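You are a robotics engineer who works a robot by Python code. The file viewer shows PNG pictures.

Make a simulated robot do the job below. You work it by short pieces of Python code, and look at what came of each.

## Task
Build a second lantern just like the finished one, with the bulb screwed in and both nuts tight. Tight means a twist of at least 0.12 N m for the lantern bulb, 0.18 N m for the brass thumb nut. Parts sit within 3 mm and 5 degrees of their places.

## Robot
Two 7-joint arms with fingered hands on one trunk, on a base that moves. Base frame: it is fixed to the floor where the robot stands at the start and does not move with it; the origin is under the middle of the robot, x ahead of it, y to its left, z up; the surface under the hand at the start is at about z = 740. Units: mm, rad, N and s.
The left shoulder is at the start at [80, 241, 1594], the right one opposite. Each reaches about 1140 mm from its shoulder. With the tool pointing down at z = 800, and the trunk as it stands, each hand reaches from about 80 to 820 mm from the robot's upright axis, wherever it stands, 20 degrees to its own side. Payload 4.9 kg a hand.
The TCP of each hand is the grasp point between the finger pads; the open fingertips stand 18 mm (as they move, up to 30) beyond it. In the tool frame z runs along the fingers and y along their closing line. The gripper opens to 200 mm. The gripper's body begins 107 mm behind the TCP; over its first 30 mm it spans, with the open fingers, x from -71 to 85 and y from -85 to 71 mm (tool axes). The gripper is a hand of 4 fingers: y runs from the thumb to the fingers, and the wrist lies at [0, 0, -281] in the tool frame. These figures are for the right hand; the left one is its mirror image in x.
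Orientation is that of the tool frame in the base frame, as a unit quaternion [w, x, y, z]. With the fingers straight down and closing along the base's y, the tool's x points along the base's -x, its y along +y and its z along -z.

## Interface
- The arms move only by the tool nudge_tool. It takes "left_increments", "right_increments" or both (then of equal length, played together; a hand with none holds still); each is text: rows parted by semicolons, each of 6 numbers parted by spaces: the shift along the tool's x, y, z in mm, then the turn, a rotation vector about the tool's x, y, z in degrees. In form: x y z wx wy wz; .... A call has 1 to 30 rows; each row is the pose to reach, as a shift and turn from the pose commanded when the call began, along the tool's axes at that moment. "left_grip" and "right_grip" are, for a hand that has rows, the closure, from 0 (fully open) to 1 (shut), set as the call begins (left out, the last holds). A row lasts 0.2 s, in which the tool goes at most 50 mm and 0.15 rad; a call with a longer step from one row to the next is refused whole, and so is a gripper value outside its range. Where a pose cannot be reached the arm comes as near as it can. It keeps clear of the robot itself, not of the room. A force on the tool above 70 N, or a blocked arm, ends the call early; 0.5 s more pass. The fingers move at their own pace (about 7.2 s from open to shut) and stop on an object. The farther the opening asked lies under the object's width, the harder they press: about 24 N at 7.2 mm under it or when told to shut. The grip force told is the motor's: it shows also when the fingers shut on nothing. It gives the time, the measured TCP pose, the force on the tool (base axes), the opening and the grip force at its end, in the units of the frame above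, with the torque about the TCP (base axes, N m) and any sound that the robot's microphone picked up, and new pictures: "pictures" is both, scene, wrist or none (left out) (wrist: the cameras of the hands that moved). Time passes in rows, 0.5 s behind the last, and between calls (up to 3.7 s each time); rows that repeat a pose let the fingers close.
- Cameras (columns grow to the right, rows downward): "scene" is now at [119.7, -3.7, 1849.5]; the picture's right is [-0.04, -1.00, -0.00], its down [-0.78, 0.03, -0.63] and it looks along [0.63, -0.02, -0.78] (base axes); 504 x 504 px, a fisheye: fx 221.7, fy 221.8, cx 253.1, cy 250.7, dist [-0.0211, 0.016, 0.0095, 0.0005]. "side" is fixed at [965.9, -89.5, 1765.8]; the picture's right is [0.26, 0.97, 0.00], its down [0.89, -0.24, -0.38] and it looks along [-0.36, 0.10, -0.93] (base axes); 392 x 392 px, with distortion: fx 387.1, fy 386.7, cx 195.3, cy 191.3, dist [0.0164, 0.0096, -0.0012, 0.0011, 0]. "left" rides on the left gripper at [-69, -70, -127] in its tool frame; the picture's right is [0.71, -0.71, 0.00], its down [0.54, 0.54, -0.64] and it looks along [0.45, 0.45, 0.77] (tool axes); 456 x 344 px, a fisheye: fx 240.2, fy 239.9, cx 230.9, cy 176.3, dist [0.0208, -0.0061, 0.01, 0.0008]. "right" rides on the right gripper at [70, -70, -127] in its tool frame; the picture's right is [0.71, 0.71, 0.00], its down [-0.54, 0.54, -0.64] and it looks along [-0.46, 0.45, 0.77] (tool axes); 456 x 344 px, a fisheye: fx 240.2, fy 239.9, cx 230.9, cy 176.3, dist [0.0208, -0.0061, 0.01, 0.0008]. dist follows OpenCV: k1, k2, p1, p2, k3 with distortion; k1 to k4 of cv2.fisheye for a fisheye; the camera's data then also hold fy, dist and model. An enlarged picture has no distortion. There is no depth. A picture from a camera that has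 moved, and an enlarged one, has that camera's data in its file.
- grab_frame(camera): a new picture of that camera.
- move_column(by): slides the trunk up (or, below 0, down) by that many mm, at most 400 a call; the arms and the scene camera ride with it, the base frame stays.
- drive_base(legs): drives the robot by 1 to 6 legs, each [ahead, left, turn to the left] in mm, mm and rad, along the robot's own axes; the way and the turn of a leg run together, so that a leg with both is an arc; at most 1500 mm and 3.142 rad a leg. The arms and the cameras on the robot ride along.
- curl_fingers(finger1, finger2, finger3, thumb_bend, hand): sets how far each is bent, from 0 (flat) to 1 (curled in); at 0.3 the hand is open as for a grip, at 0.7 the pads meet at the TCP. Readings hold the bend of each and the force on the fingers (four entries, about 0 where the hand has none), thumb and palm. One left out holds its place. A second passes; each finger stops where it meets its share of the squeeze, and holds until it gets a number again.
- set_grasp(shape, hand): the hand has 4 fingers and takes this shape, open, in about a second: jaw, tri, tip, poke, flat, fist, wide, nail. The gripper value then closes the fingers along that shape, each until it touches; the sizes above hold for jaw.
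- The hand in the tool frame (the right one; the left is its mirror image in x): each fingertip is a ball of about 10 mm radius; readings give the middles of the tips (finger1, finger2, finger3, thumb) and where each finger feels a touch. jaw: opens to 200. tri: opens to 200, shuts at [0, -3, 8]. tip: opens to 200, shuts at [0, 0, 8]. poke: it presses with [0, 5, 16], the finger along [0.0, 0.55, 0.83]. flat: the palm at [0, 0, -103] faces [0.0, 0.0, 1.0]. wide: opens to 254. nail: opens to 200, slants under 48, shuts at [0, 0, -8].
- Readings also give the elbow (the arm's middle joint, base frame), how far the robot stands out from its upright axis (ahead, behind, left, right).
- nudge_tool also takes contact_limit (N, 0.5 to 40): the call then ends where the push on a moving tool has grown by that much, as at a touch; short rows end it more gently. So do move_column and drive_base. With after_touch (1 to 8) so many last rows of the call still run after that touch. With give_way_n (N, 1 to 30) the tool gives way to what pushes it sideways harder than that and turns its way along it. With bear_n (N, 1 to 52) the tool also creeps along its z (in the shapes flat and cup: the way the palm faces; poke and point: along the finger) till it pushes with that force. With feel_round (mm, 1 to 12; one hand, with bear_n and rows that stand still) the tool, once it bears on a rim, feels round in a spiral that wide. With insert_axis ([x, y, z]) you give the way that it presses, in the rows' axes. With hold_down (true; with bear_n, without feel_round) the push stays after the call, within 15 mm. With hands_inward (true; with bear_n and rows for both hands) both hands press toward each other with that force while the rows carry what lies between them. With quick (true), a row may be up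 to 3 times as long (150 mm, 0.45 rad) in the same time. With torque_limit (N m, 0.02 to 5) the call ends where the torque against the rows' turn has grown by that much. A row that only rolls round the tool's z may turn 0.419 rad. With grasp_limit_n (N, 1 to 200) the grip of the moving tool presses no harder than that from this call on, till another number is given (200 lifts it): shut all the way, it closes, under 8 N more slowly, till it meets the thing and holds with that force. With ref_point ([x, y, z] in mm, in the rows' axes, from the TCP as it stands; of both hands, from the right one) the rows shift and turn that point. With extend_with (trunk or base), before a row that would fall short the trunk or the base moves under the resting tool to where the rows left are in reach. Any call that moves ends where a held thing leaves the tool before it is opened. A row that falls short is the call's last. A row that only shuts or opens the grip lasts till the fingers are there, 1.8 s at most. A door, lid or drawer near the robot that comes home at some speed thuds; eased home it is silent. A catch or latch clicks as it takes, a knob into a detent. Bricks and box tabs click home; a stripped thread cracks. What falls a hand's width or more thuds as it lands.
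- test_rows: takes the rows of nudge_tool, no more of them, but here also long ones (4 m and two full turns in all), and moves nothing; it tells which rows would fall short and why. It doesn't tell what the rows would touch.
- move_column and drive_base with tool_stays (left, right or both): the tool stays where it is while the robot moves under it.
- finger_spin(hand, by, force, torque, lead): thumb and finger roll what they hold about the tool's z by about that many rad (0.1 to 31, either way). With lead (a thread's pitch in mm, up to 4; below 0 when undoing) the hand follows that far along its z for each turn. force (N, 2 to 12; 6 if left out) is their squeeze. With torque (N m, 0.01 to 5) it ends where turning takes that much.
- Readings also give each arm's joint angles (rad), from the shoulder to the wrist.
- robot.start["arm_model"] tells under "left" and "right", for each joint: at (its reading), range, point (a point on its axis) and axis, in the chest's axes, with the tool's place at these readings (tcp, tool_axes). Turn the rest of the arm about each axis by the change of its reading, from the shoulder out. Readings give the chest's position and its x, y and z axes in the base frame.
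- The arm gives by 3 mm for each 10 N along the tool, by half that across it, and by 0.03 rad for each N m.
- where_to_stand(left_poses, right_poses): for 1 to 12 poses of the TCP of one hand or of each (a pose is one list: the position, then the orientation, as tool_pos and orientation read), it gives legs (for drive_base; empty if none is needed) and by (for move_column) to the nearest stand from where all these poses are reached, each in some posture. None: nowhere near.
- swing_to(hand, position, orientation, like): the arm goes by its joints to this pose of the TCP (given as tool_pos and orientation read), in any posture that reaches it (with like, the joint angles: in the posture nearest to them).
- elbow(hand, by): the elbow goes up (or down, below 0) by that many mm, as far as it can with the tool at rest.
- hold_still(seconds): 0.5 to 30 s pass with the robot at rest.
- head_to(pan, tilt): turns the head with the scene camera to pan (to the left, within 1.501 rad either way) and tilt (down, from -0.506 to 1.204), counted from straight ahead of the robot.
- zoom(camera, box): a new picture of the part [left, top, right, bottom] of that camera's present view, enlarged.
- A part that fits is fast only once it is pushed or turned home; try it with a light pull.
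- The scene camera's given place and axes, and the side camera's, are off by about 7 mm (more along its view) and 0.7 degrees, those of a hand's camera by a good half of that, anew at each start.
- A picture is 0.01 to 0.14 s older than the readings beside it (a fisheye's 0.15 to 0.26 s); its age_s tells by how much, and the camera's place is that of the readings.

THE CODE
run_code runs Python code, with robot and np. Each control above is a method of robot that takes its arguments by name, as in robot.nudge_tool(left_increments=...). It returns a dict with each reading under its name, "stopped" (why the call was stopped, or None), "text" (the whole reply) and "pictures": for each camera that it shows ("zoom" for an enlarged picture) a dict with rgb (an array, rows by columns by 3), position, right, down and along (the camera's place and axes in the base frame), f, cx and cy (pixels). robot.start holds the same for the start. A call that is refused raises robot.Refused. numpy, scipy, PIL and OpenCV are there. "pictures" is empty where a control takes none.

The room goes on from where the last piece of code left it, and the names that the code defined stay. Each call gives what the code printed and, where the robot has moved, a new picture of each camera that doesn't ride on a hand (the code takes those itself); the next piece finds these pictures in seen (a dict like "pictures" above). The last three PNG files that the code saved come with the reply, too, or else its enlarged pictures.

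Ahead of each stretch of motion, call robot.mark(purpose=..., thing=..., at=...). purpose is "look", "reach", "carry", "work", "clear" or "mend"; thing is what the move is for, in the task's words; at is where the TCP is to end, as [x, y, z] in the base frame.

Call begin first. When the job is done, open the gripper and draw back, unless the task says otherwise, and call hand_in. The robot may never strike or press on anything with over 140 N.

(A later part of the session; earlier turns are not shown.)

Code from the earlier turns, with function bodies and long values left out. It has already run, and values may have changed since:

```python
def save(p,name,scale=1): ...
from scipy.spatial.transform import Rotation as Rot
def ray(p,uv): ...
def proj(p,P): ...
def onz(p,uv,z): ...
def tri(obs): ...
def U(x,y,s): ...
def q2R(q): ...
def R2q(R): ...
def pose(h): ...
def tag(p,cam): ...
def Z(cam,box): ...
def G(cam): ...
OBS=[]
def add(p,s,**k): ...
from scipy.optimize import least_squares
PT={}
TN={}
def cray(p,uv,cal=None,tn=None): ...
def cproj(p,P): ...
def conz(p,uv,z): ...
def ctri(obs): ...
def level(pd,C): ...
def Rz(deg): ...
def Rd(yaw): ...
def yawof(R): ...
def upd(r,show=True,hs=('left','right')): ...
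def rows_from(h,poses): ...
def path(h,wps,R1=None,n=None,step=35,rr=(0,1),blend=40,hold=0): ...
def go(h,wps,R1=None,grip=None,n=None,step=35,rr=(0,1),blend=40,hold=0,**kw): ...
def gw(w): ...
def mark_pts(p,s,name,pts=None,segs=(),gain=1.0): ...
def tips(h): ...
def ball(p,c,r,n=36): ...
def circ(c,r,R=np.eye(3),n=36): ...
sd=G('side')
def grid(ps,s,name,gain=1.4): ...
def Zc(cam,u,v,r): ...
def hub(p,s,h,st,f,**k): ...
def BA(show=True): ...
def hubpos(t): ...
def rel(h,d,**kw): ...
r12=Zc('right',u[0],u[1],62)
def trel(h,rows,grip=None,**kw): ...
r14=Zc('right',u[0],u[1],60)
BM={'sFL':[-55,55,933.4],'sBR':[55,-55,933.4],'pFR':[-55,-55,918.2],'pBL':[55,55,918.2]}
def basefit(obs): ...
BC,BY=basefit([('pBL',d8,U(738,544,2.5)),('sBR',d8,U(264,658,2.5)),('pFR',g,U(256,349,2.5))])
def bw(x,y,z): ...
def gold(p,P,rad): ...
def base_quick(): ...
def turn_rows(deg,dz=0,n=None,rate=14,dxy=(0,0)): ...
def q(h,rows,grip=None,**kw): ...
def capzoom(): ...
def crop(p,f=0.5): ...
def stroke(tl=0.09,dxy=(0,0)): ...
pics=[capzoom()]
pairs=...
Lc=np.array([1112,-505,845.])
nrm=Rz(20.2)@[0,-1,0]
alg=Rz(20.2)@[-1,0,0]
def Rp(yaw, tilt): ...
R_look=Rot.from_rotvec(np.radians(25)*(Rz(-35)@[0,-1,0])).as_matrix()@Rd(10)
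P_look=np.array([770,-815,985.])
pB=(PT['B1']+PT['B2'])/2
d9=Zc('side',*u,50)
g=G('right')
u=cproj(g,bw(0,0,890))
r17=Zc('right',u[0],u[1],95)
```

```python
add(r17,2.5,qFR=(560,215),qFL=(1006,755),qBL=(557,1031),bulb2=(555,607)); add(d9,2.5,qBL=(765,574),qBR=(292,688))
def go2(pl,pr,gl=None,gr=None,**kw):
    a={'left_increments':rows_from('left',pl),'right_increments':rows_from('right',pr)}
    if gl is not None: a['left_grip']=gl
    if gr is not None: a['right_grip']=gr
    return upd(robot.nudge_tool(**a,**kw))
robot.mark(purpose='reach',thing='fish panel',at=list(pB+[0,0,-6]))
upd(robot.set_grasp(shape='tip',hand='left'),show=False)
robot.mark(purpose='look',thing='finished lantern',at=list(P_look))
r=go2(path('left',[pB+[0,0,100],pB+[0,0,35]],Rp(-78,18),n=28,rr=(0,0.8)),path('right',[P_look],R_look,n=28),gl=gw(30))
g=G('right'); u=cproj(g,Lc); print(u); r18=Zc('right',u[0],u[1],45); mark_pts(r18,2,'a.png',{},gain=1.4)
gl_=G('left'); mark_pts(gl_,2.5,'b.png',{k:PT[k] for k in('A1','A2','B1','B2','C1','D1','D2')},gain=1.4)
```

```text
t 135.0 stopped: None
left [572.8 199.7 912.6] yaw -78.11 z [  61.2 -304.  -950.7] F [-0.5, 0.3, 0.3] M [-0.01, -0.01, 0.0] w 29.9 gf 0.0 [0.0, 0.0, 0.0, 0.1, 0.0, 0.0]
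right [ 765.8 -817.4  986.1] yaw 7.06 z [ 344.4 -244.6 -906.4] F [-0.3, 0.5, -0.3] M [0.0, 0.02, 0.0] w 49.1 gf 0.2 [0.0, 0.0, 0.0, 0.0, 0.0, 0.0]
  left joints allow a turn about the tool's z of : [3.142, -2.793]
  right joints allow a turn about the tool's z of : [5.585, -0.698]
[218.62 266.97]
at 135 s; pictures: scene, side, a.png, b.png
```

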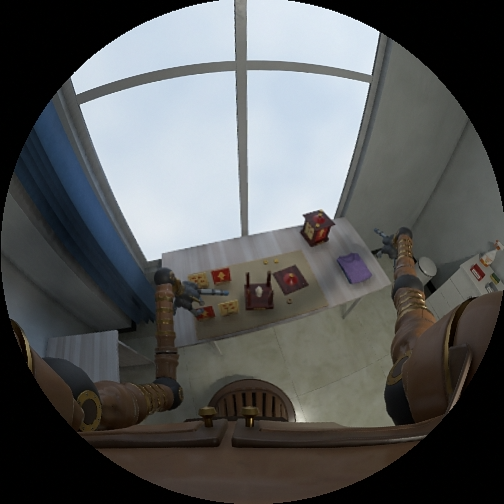

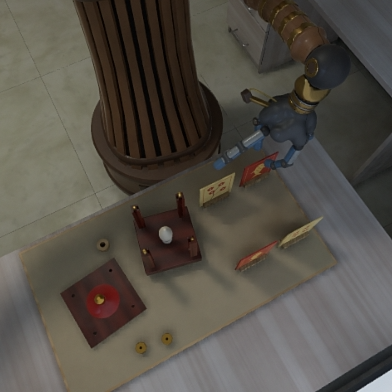

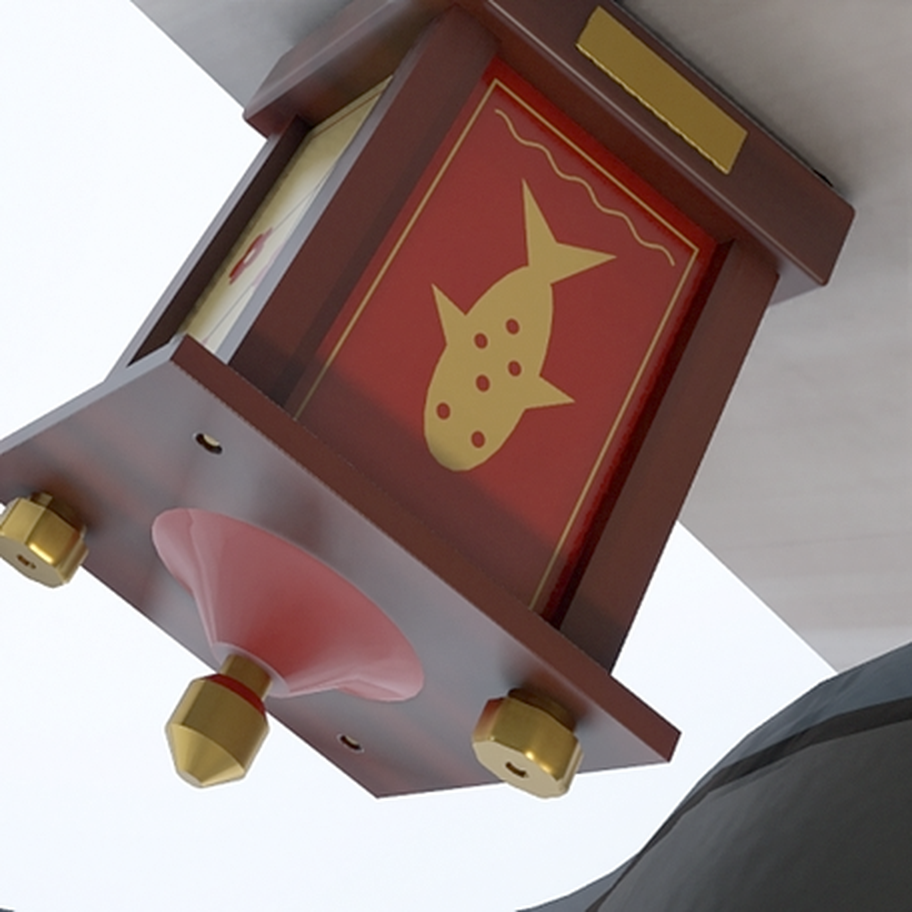

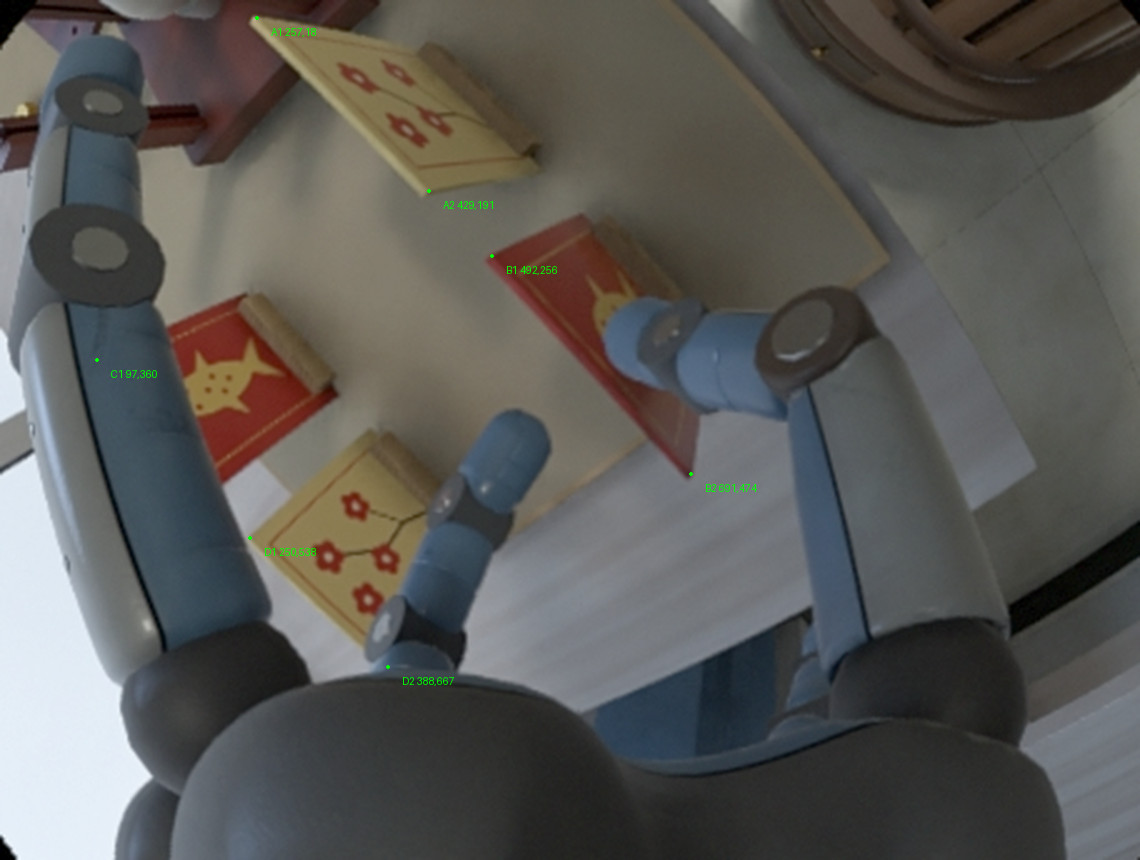

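```python
PP={k:PT[k] for k in('A1','A2','B1','B2','C1','D1','D2')}
l3=Zc('left',205,125,85); mark_pts(l3,2.5,'a.png',PP,gain=1.4)
BP={n:bw(*v) for n,v in BM.items()}
u=cproj(sd,bw(0,0,870)); d10=Zc('side',*u,42); mark_pts(d10,3,'b.png',{},gain=1.5)
sc=G('scene'); u=cproj(sc,bw(0,0,850)); s8=Zc('scene',*u,20); mark_pts(s8,2.2,'c.png',{},gain=1.4)
for n,v in BP.items(): print(n,(cproj(d10,v)+.5)*3-.5,(cproj(s8,v)+.5)*2.2-.5)
```

```text
sFL [798.31  91.27] [365.19 584.31]
sBR [305.92 894.16] [754.11 194.43]
pFR [166.88 294.83] [801.42 588.65]
pBL [980.03 731.36] [342.26 249.1 ]
at 135 s; pictures: a.png, b.png, c.png
```

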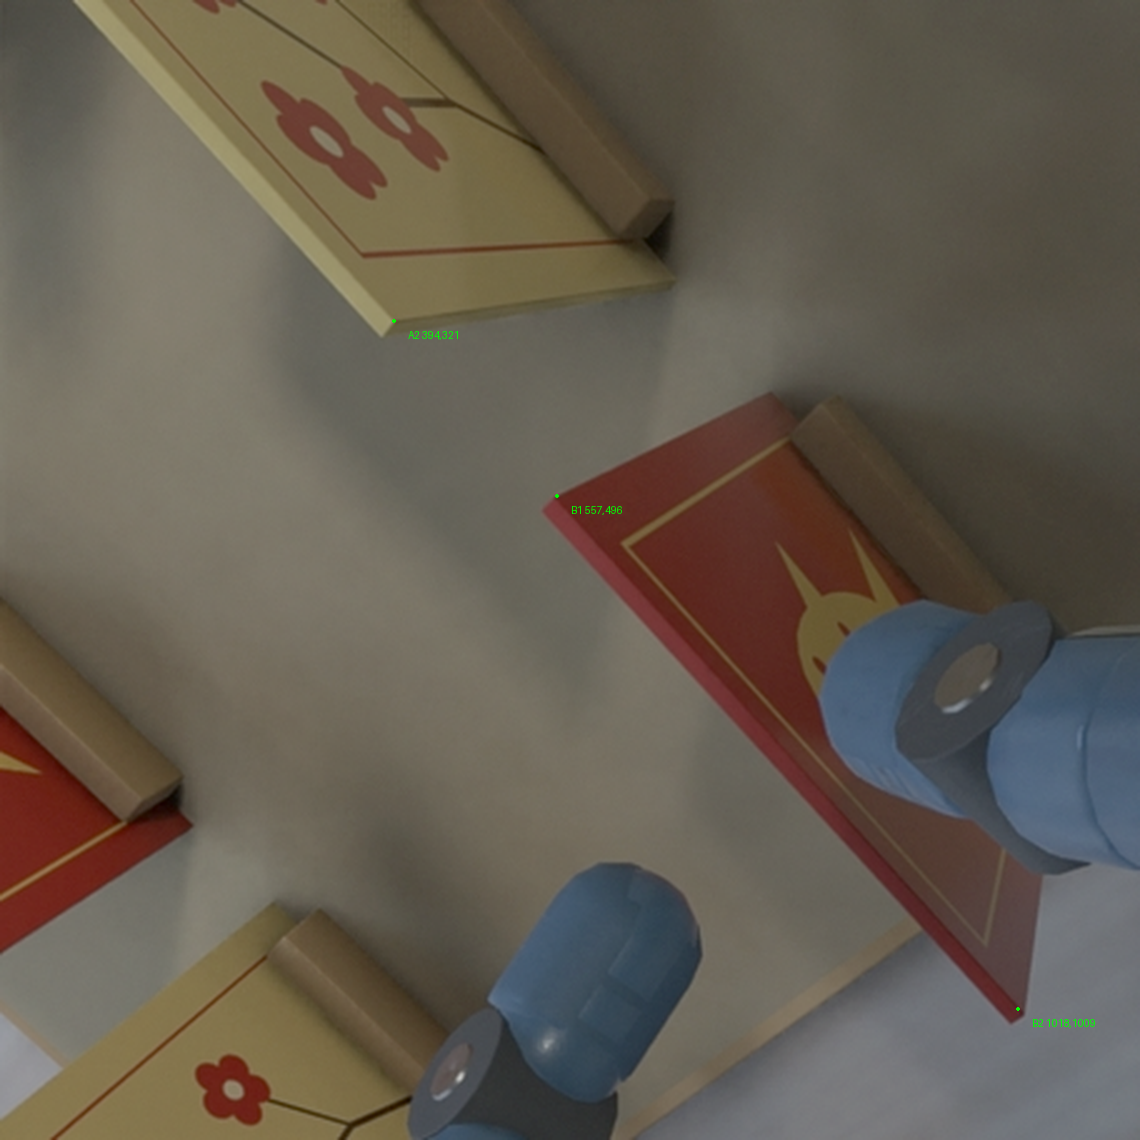

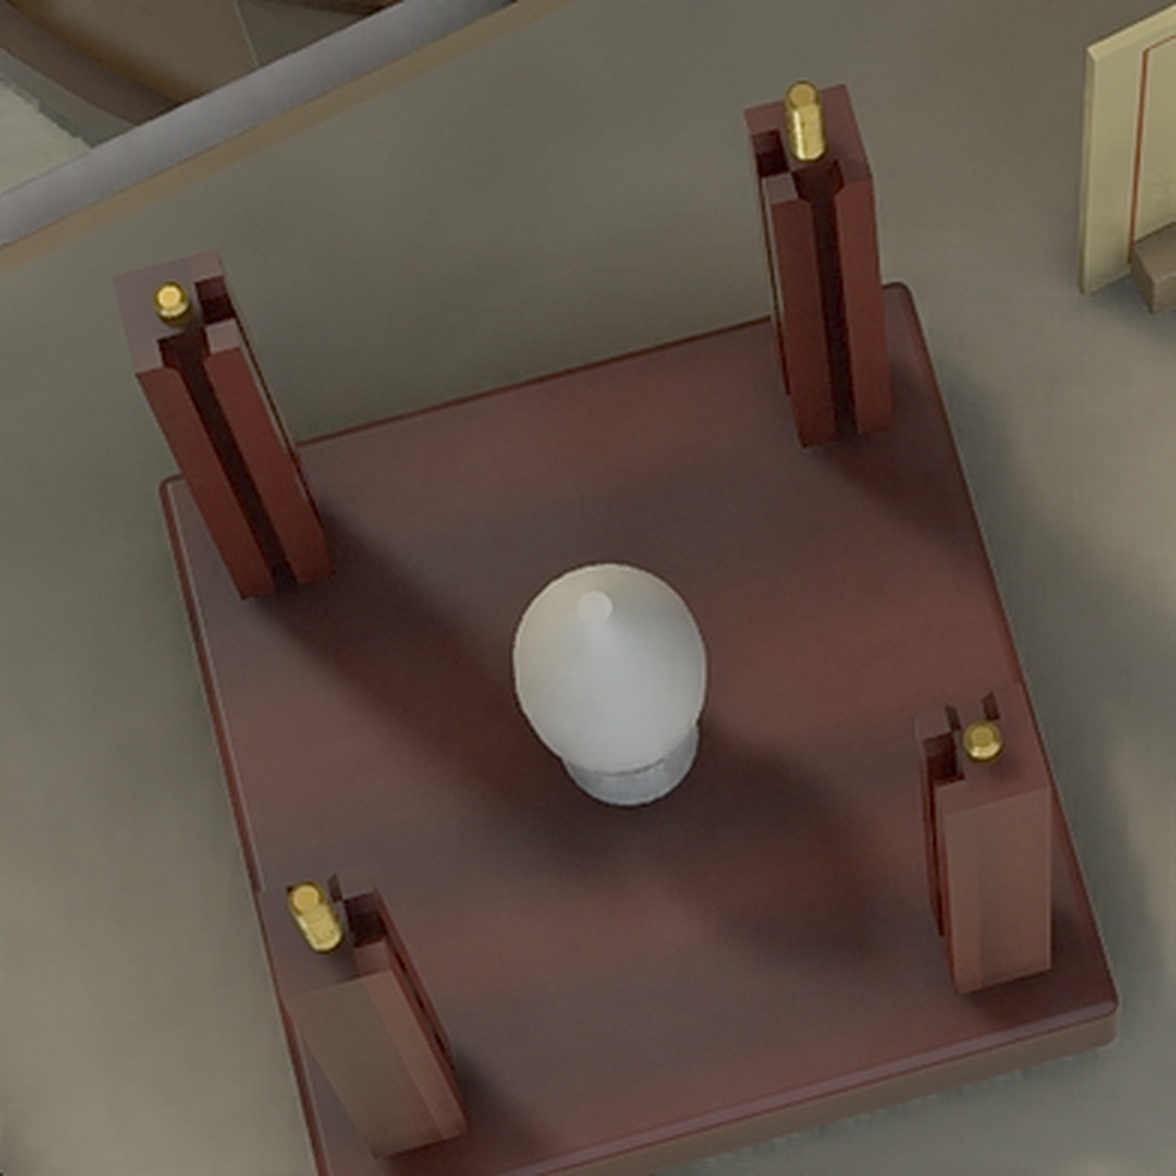

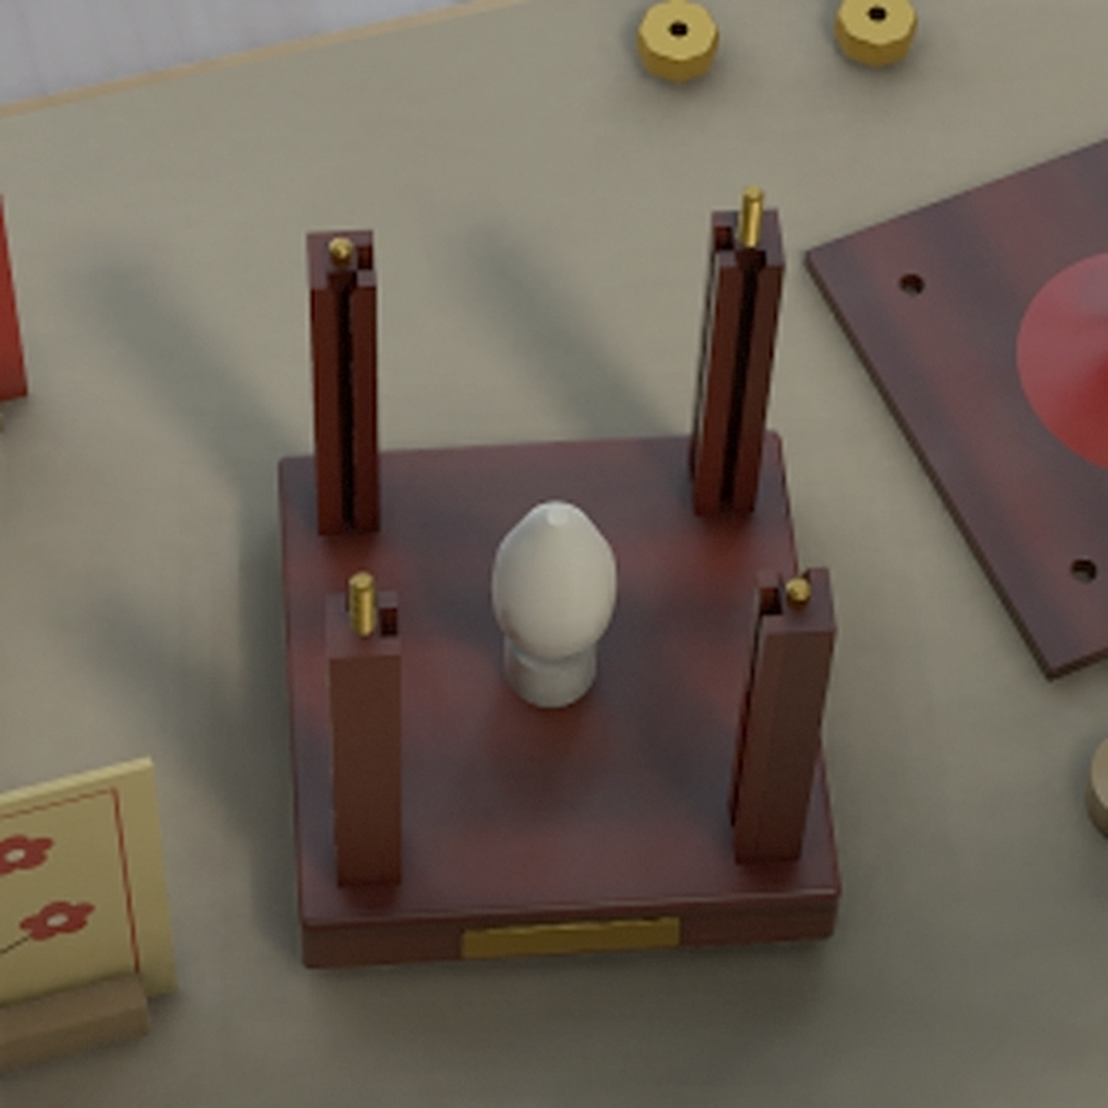

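```python
OBS[:]=[o for o in OBS if o[1] is not r14]
add(l3,2.5,A2=(388,329),B1=(550,503),B2=(1019,1019))
add(d10,3,qFL=(801,94),qFR=(169,297),qBR=(306,897),qBL=(982,736),bulb2=(595,607),A1=(1092,50))
add(s8,2.2,qFL=(361,581),qFR=(798,586),qBR=(753,193),qBL=(340,245),bulb2=(556,515),nut1=(679,30),nut2=(877,14),hBL=(912,284),hFL=(1084,570),A1=(150,761))
BA(['A1','A2','B1','B2','C1','D1','D2','qFL','qFR','qBL','qBR','bulb2','knob','nut1','nut2'])
def fit2(A,Bp):
    A=np.array(A,float);Bp=np.array(Bp,float)
    a=A-A.mean(0); b_=Bp-Bp.mean(0); th=np.arctan2((a[:,0]*b_[:,1]-a[:,1]*b_[:,0]).sum(),(a*b_).sum())
    R=Rz(np.degrees(th))[:2,:2]; c=Bp.mean(0)-R@A.mean(0)
    print('fit',c,'yaw %.2f'%np.degrees(th),'res',np.linalg.norm(A@R.T+c-Bp,axis=1)); return c,np.degrees(th)
BC,BY=fit2([BM[k][:2] for k in BM],[PT['q'+k[1:]][:2] for k in BM])
for k in BM: BM[k][2]=PT['q'+k[1:]][2]
print('panel foot',conz(l3,U(772,392,2.5),747.5),conz(l3,U(677,278,2.5),747.5),'thick',np.linalg.norm(conz(l3,U(395,321,2.5),877.3)-conz(l3,U(382,337,2.5),877.3)))
print('post top',ctri([(d10,U(874,176,3)),(s8,U(326,595,2.2))]),ctri([(d10,U(1049,786,3)),(s8,U(307,234,2.2))]))
```

```text
A1 [612.73  21.34 876.54] sd [0.3 0.3 1.4] res [0.3 0.9 0.8 0.2 0.3]
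A2 [592.26 119.14 876.75] sd [0.3 0.3 1.4] res [0.  0.3 0.9 0.3]
B1 [585.66 148.58 876.66] sd [0.3 0.4 1.4] res [0.6 0.7 0.4]
B2 [564.96 246.41 876.65] sd [0.3 0.4 1.4] res [0.5 0.3 0.7 0.7]
C1 [808.07  63.54 876.7 ] sd [0.5 0.4 1.4] res [0.5 1.2 1.1]
D1 [781.3  190.76 876.72] sd [0.4 0.4 1.4] res [0.8 2.3 1.  1. ]
D2 [760.34 288.18 876.63] sd [0.5 0.5 1.4] res [0.6 0.3]
bulb2 [685.28 -88.93 863.78] sd [0.3 0.4 1.5] res [0.5 0.3 0.3]
knob [ 791.52 -284.48  801.78] sd [0.5 0.5 1.6] res [0.2 0.1 0.1]
nut1 [ 922.56 -150.    761.85] sd [0.6 0.5 1.6] res [0.2 0.2 0.2 0.4]
nut2 [ 925.07 -215.45  761.87] sd [0.6 0.5 1.6] res [0.1 0.1 0.2 0.1]
qBL [739.93 -33.89 917.36] sd [0.3 0.4 1.5] res [0.5 0.3 0.2 0.4]
qBR [ 740.33 -144.01  932.13] sd [0.3 0.4 1.5] res [0.2 0.2 0. ]
qFL [629.62 -34.32 932.31] sd [0.3 0.4 1.5] res [0.3 0.2 0.5]
qFR [ 630.35 -144.4   917.26] sd [0.3 0.4 1.5] res [0.1 0.1 0.2]
hub res [0.1 0.2 0.5 0.6 0.1 0.2 0.  0.2 0.2 0.3 0.2 0.5 1.1 0.4 0.3 0.5 0.5 0.3
 0.1 0.  0.1 0.5 0.1 0.2 0.3 0.  0.2 0.8 0.2]
{'wD': 9.8, 'wP': 10.8, 'wPt': 10.7, 'rDo': 106.4, 'zDo': -15.9, 'rPo': 93.0, 'zPo': -55.0, 'rPc': 72.6, 'zPc': -46.1, 'rDc': 58.2, 'zDc': -6.8, 'rPct': 77.1, 'zPct': -45.0, 'rDct': 52.5, 'zDct': -11.2}
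scene [ -0.45 -13.1   -8.32] [-0.32 -0.61 -1.47]
side [1.67 0.43 1.58] [-0.01  0.26 -0.53]
left [-0.17 -0.91 -1.26] [ 0.01 -0.09  0.07]
right [-3.07 -3.78  2.13] [-0.4  -0.14  0.04]
fit [685.06 -89.16] yaw 0.25 res [0.21 0.1  0.05 0.12]
panel foot [581.5  147.58 747.5 ] [587.52 117.67 747.5 ] thick 2.883130416403024
post top (array([638.65, -25.13, 910.5 ]), [0.28, 0.28]) (array([748.99, -25.04, 910.17]), [0.02, 0.02])
at 135 s; pictures: none, as the robot has not moved
```

```python
ZT=910.3
pB=(PT['B1']+PT['B2'])/2; RB=Rp(-78,18); tB=pB+[-0.3,0,-14]-RB@[0,0,8]
robot.mark(purpose='reach',thing='fish panel',at=list(tB))
r=go('left',[tB],RB,grip=gw(16),step=16)
e=tB-pose('left')[0]; print(e)
r=rel('left',0.7*e,n=2,hold=3,grip=1,grasp_limit_n=16)
print(r['left_fingertips'],r['left_bend'],tips('left'))
gl_=G('left'); mark_pts(gl_,2.5,'b.png',{k:PT[k] for k in PP},gain=1.4)
```

```text
t 136.3 stopped: None
left [576.5 200.3 870. ] yaw -77.72 z [  68.3 -296.3 -952.6] F [-0.2, 0.9, 0.0] M [0.03, 0.0, 0.02] w 15.4 gf 0.2 [0.0, 0.0, 0.0, 0.1, 0.0, 0.1]
  left joints allow a turn about the tool's z of : [3.142, -2.793]
[-2.   -0.38  0.26]
t 138.2 stopped: None
left [572.9 200.1 871.1] yaw -77.69 z [  71.1 -296.  -952.5] F [1.1, 0.6, 0.3] M [-0.03, -0.06, -0.01] w 0.6 gf 15.8 [0.0, 14.1, 0.0, 0.0, 14.1, 0.0]
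  left_mean force : [0.33, -0.34, -0.03]
  left_touch : [None, [-0.9, 1.5, 6.8], None, [-0.7, -0.3, 7.4]]
  right_mean force : [0.27, -0.05, -0.07]
  left joints allow a turn about the tool's z of : [3.142, -2.793]
[[-120.3, -0.2, 4.6], [0.1, 8.0, 7.4], [124.8, -0.3, 0.4], [0.5, -7.7, 7.1]] [0.23, 0.71, 0.2, 0.7] [array([597.21,  86.68, 903.33]), array([581.22, 199.71, 864.07]), array([547.55, 316.12, 832.73]), array([565.78, 196.82, 864.13])]
at 138 s; pictures: scene, side, b.png
```

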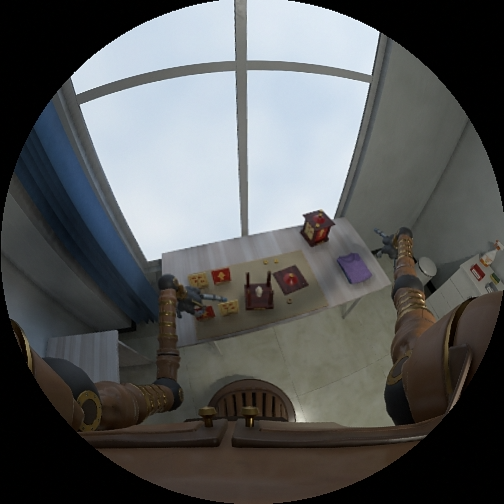

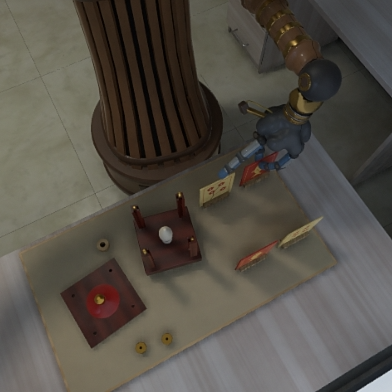

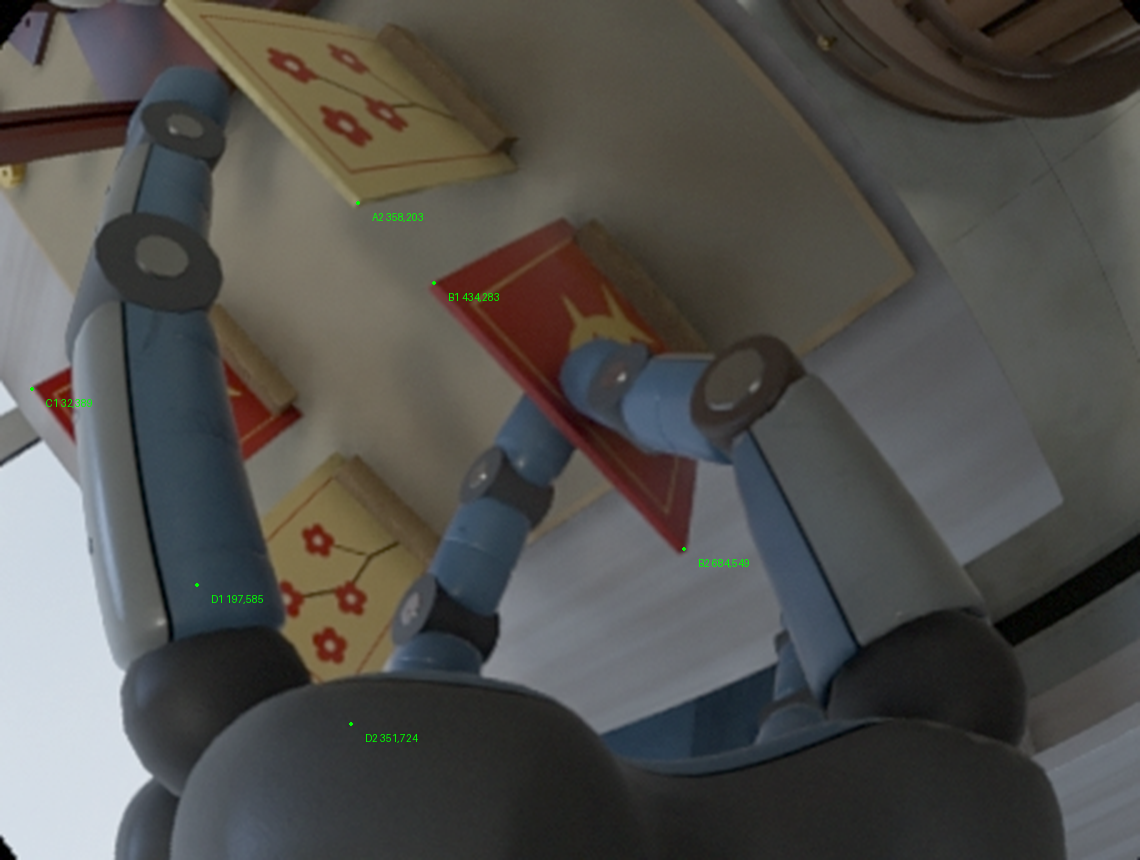

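```python
def slot_pose(x,y,zb,R):  # TCP for the panel's foot middle at (x,y,zb) of the frame
    return bw(x,y,zb+116)-R@[0,0,8]
Rs=Rp(BY-90,18); hv=slot_pose(55,5,922,Rs); p0=pose('left')[0]
robot.mark(purpose='carry',thing='fish panel',at=list(slot_pose(55,0,779,Rs)))
pl=path('left',[[p0[0],p0[1],1066],[hv[0],hv[1],1066],hv],Rs,n=30,rr=(0.3,0.85),blend=55)
pr=path('right',[[800,-400,1040]],Rd(35),n=30)
print(robot.test_rows(left_increments=rows_from('left',pl),right_increments=rows_from('right',pr))['text'])
```

```text
every row is in reach
left fingertips at the last pose, as now bent (base frame): [[741.0, -199.0, 1080.0], [749.0, -85.0, 1039.0], [741.0, 36.0, 1006.0], [733.0, -85.0, 1039.0]]
right fingertips at the last pose, as now bent (base frame): [[681.0, -482.0, 1053.0], [781.0, -371.0, 1032.0], [920.0, -315.0, 1055.0], [820.0, -426.0, 1032.0]]
at 138 s; pictures: scene, side
```

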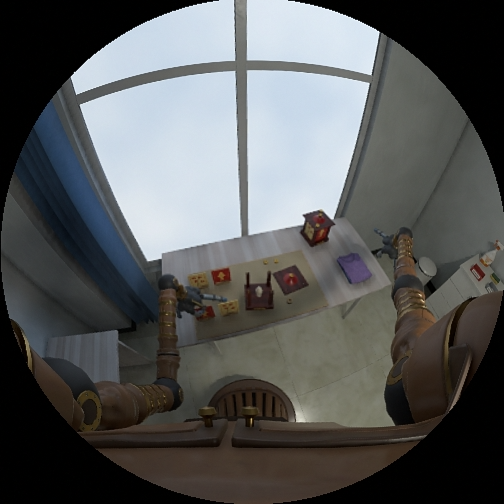

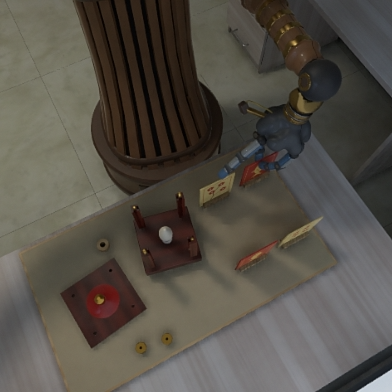

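```python
r=go2(pl,pr)
def panel_nom(tilt):
    p,R=pose('left'); Rq=R@Rot.from_euler('y',tilt,degrees=True).as_matrix()  # x along the panel, y across, z down
    return p+R@[0,0,8]+Rq@[0,0,116],Rq   # foot middle
def pc(F,Rq,sx,sy,top): return F+Rq@[50*sx,1.5*sy,-130*top]
def pwire(F,Rq):
    S=[]
    for sy in(-1,1):
        c=[pc(F,Rq,-1,sy,0),pc(F,Rq,1,sy,0),pc(F,Rq,1,sy,1),pc(F,Rq,-1,sy,1)]; S+=list(zip(c,c[1:]+c[:1]))
    return S
def look(cam,pts,pad=1.25,minr=12):
    g=G(cam); uv=np.array([cproj(g,P) for P in pts]); c=(uv.min(0)+uv.max(0))/2; r=max(minr,(uv.max(0)-uv.min(0)).max()/2*pad)
    H,W=g['rgb'].shape[:2]
    return Z(cam,[max(0,c[0]-r),max(0,c[1]-r),min(W,c[0]+r),min(H,c[1]+r)])
def panel_views(tilt,posts,cams=('left','right','scene')):
    F,Rq=panel_nom(tilt); pts=[pc(F,Rq,sx,0,t) for sx in(-1,1) for t in(0,1)]+[bw(*BM[n]) for n in posts]+[bw(*BM[n][:2],ZT-5) for n in posts]
    V={c:look(c,pts,1.15 if c=='left' else 1.25) for c in('left','right','scene','side')}
    for c,nm in zip(cams,'abc'):
        d={n:bw(*BM[n]) for n in BM}; d.update({'%s%s'%('bt'[t],'-+'[sx>0]):pc(F,Rq,sx,0,t) for sx in(-1,1) for t in(0,1)})
        mark_pts(V[c],SC[c],nm+'.png',d,gain=1.4)
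    return V
SC={'left':2.5,'right':2.5,'scene':2.2,'side':3}
V=panel_views(18,['pBL','sBR'])
```

```text
t 145.3 stopped: None
left [ 742.3  -83.2 1046.7] yaw -90.04 z [  -4.2 -311.5 -950.2] F [0.1, -0.7, 0.4] M [0.02, 0.01, 0.0] w 0.8 gf 15.4 [0.0, 14.4, 0.0, 0.0, 14.5, 0.0]
right [ 799.7 -397.3 1040. ] yaw 35.17 z [   -1.3    -2.5 -1000. ] F [-0.4, 0.3, 0.1] M [-0.01, 0.02, -0.03] w 49.1 gf 0.2 [0.0, 0.0, 0.1, 0.0, 0.0, 0.0]
  left_touch : [None, [0.2, 2.3, 7.4], None, [-0.8, -0.8, 7.3]]
  left joints allow a turn about the tool's z of : [3.84, -3.316]
  right joints allow a turn about the tool's z of : [5.76, -0.873]
at 145 s; pictures: scene, side, a.png, b.png, c.png
```

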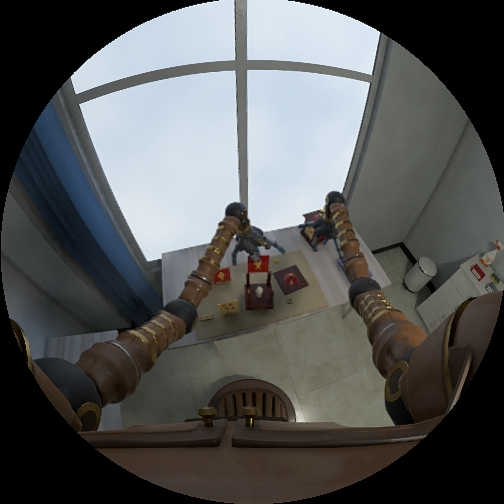

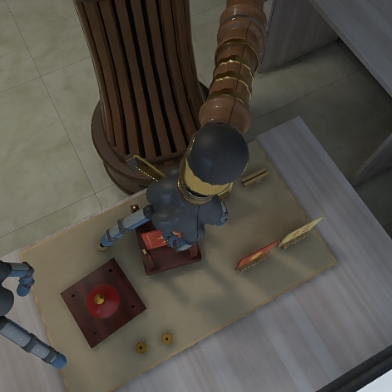

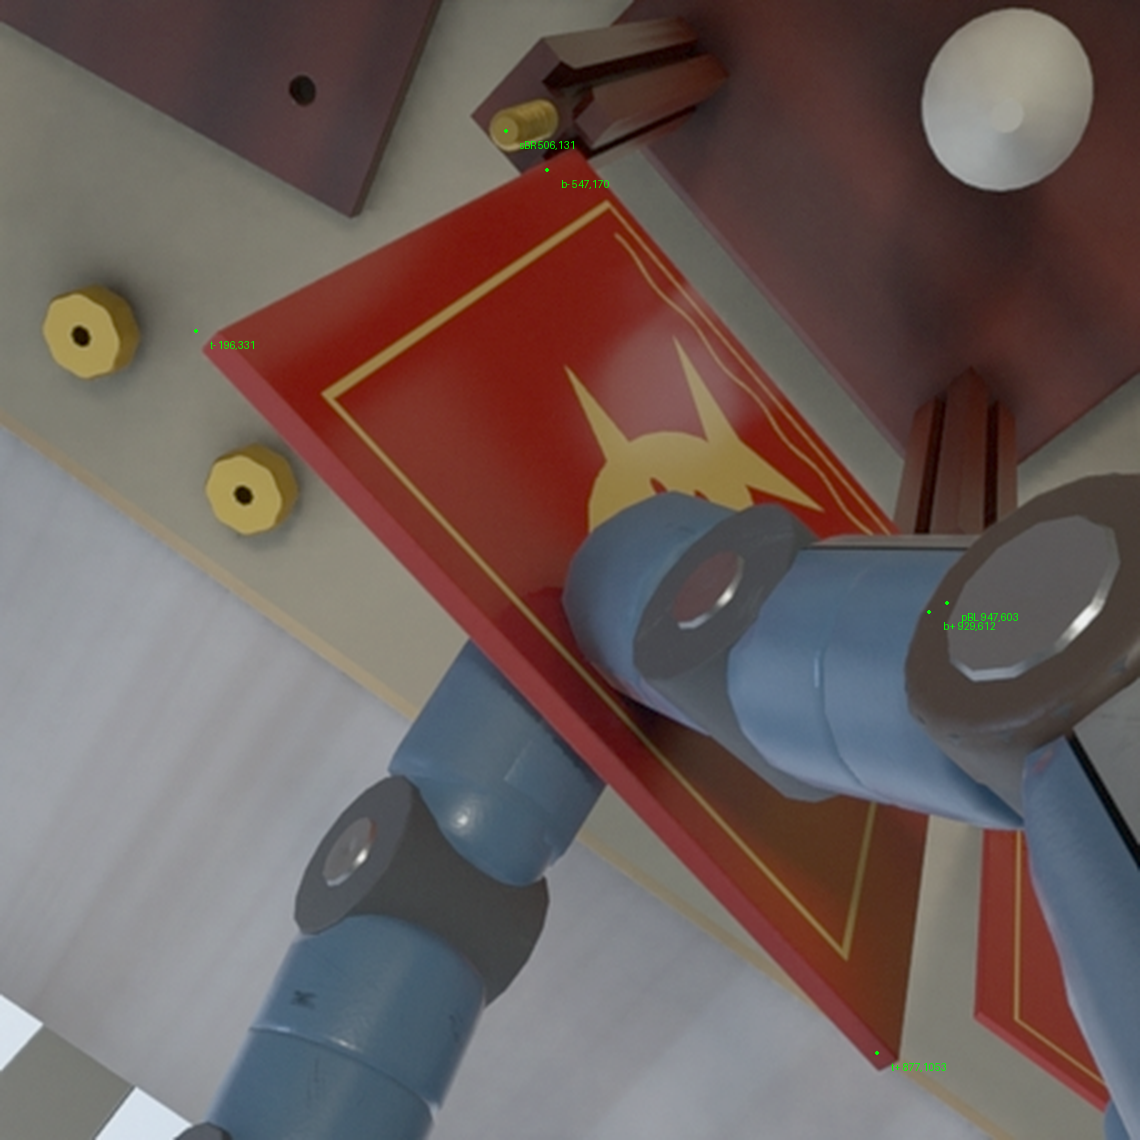

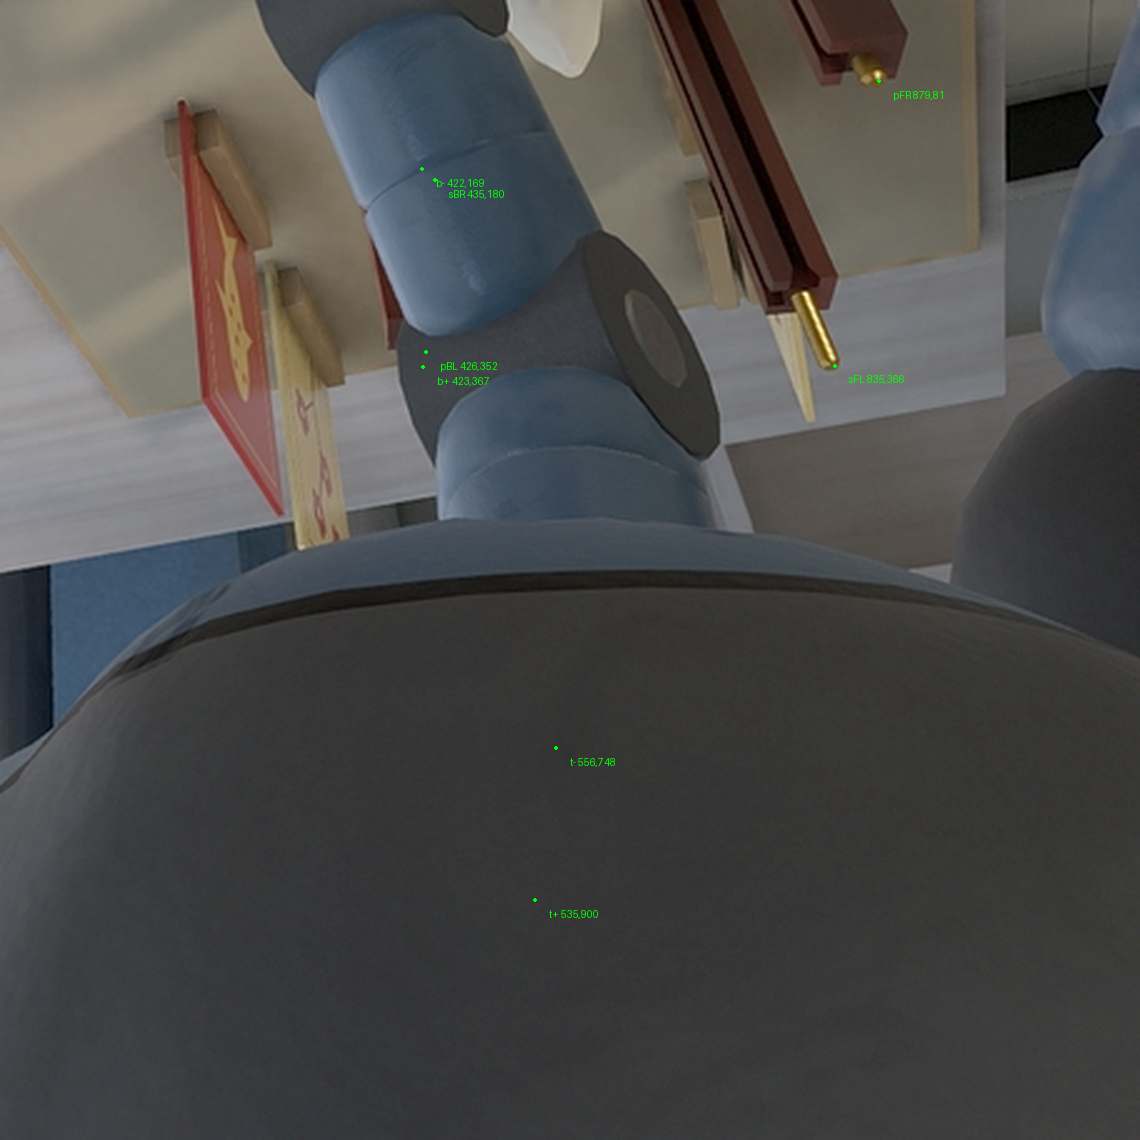

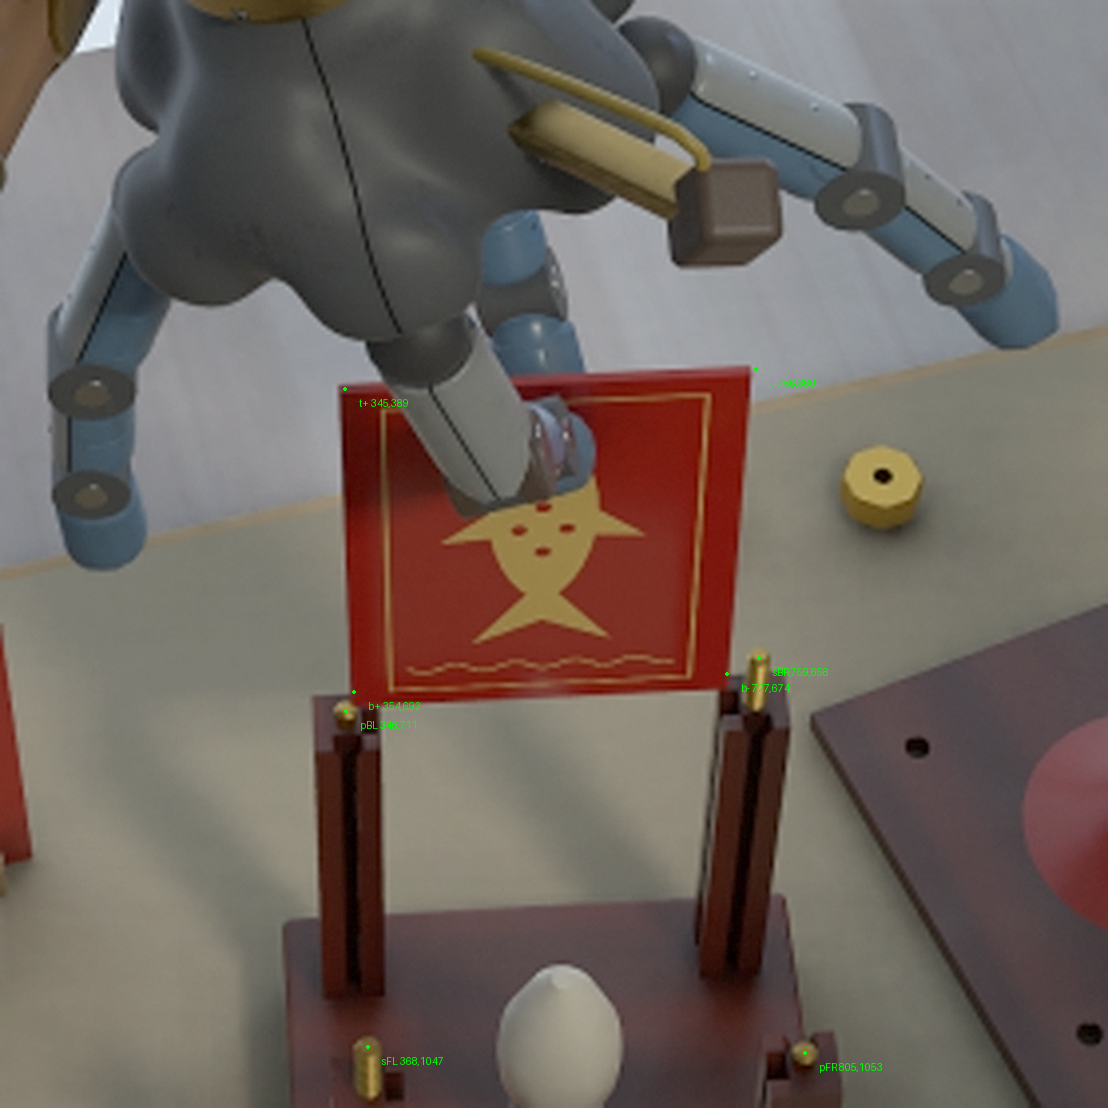

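```python
def reg(p,**k):
    s=SC[p['cam']]; key=(p['cam'],p['t']); sk=np.array([.5,.5,.5,.0015,.0015,.0015])
    def f(x):
        TN[key]=x*sk
        return np.concatenate([(cproj(p,PT[n])-U(*v,s))/0.5 for n,v in k.items()]+[x])
    so_=least_squares(f,np.zeros(6)); f(so_.x); print('reg',p['cam'],so_.x,np.abs(so_.fun[:-6]).max().round(1))
def pfit(tilt,obs):
    F0,Rq0=panel_nom(tilt)
    def get(x): return F0+x[:3],Rot.from_rotvec(x[3:]/100).as_matrix()@Rq0
    def f(x):
        F,Rq=get(x); return np.concatenate([cproj(p,pc(F,Rq,*c))-U(*uv,SC[p['cam']]) for p,c,uv in obs])
    s=least_squares(f,np.zeros(6),loss='soft_l1'); F,Rq=get(s.x)
    print('res',s.fun.round(1)); 
    for t in(0,1):
        for sx in(-1,1): print('bt'[t],sx,Rz(-BY)@(pc(F,Rq,sx,0,t)-bw(0,0,0)))
    return F,Rq
reg(V['left'],qBR=(505,130),nut1=(243,495),nut2=(81,336),hBL=(302,90),bulb2=(1006,115))
reg(V['scene'],qBR=(758,655),qFL=(367,1044),qFR=(804,1050),nut1=(883,476),hBL=(917,747),qBL=(346,708))
l,s=V['left'],V['scene']
F,Rq=pfit(18,[(l,(-1,-1,0),(581,148)),(l,(-1,-1,1),(218,332)),(l,(-1,1,1),(202,350)),(l,(1,-1,1),(899,1061)),(l,(1,1,1),(880,1071)),(s,(1,-1,0),(353,707)),(s,(-1,-1,0),(726,689)),(s,(1,1,1),(338,385)),(s,(-1,1,1),(751,366))])
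mark_pts(V['side'],3,'a.png',{n:bw(*BM[n]) for n in BM},pwire(F,Rq),gain=1.4)
mark_pts(l,2.5,'b.png',{},pwire(F,Rq),gain=1.4)
```

```text
reg left [-0.07 -0.38  0.21 -1.26  0.31 -0.13] 1.2
reg scene [  5.47 -28.44   2.    -6.69   4.73  35.4 ] 132.4
res [ 1.4  1.1  0.6  0.2 -0.3  1.4  1.2 -0.8 -0.1  0.1 11.9 -6.4 13.5  1.9
 19.6 -8.7 19.2  0.4]
b -1 [ 51.43 -44.81 923.55]
b 1 [ 51.74  55.19 923.67]
t -1 [  56.73  -44.99 1053.44]
t 1 [  57.03   55.01 1053.57]
at 145 s; pictures: a.png, b.png
```

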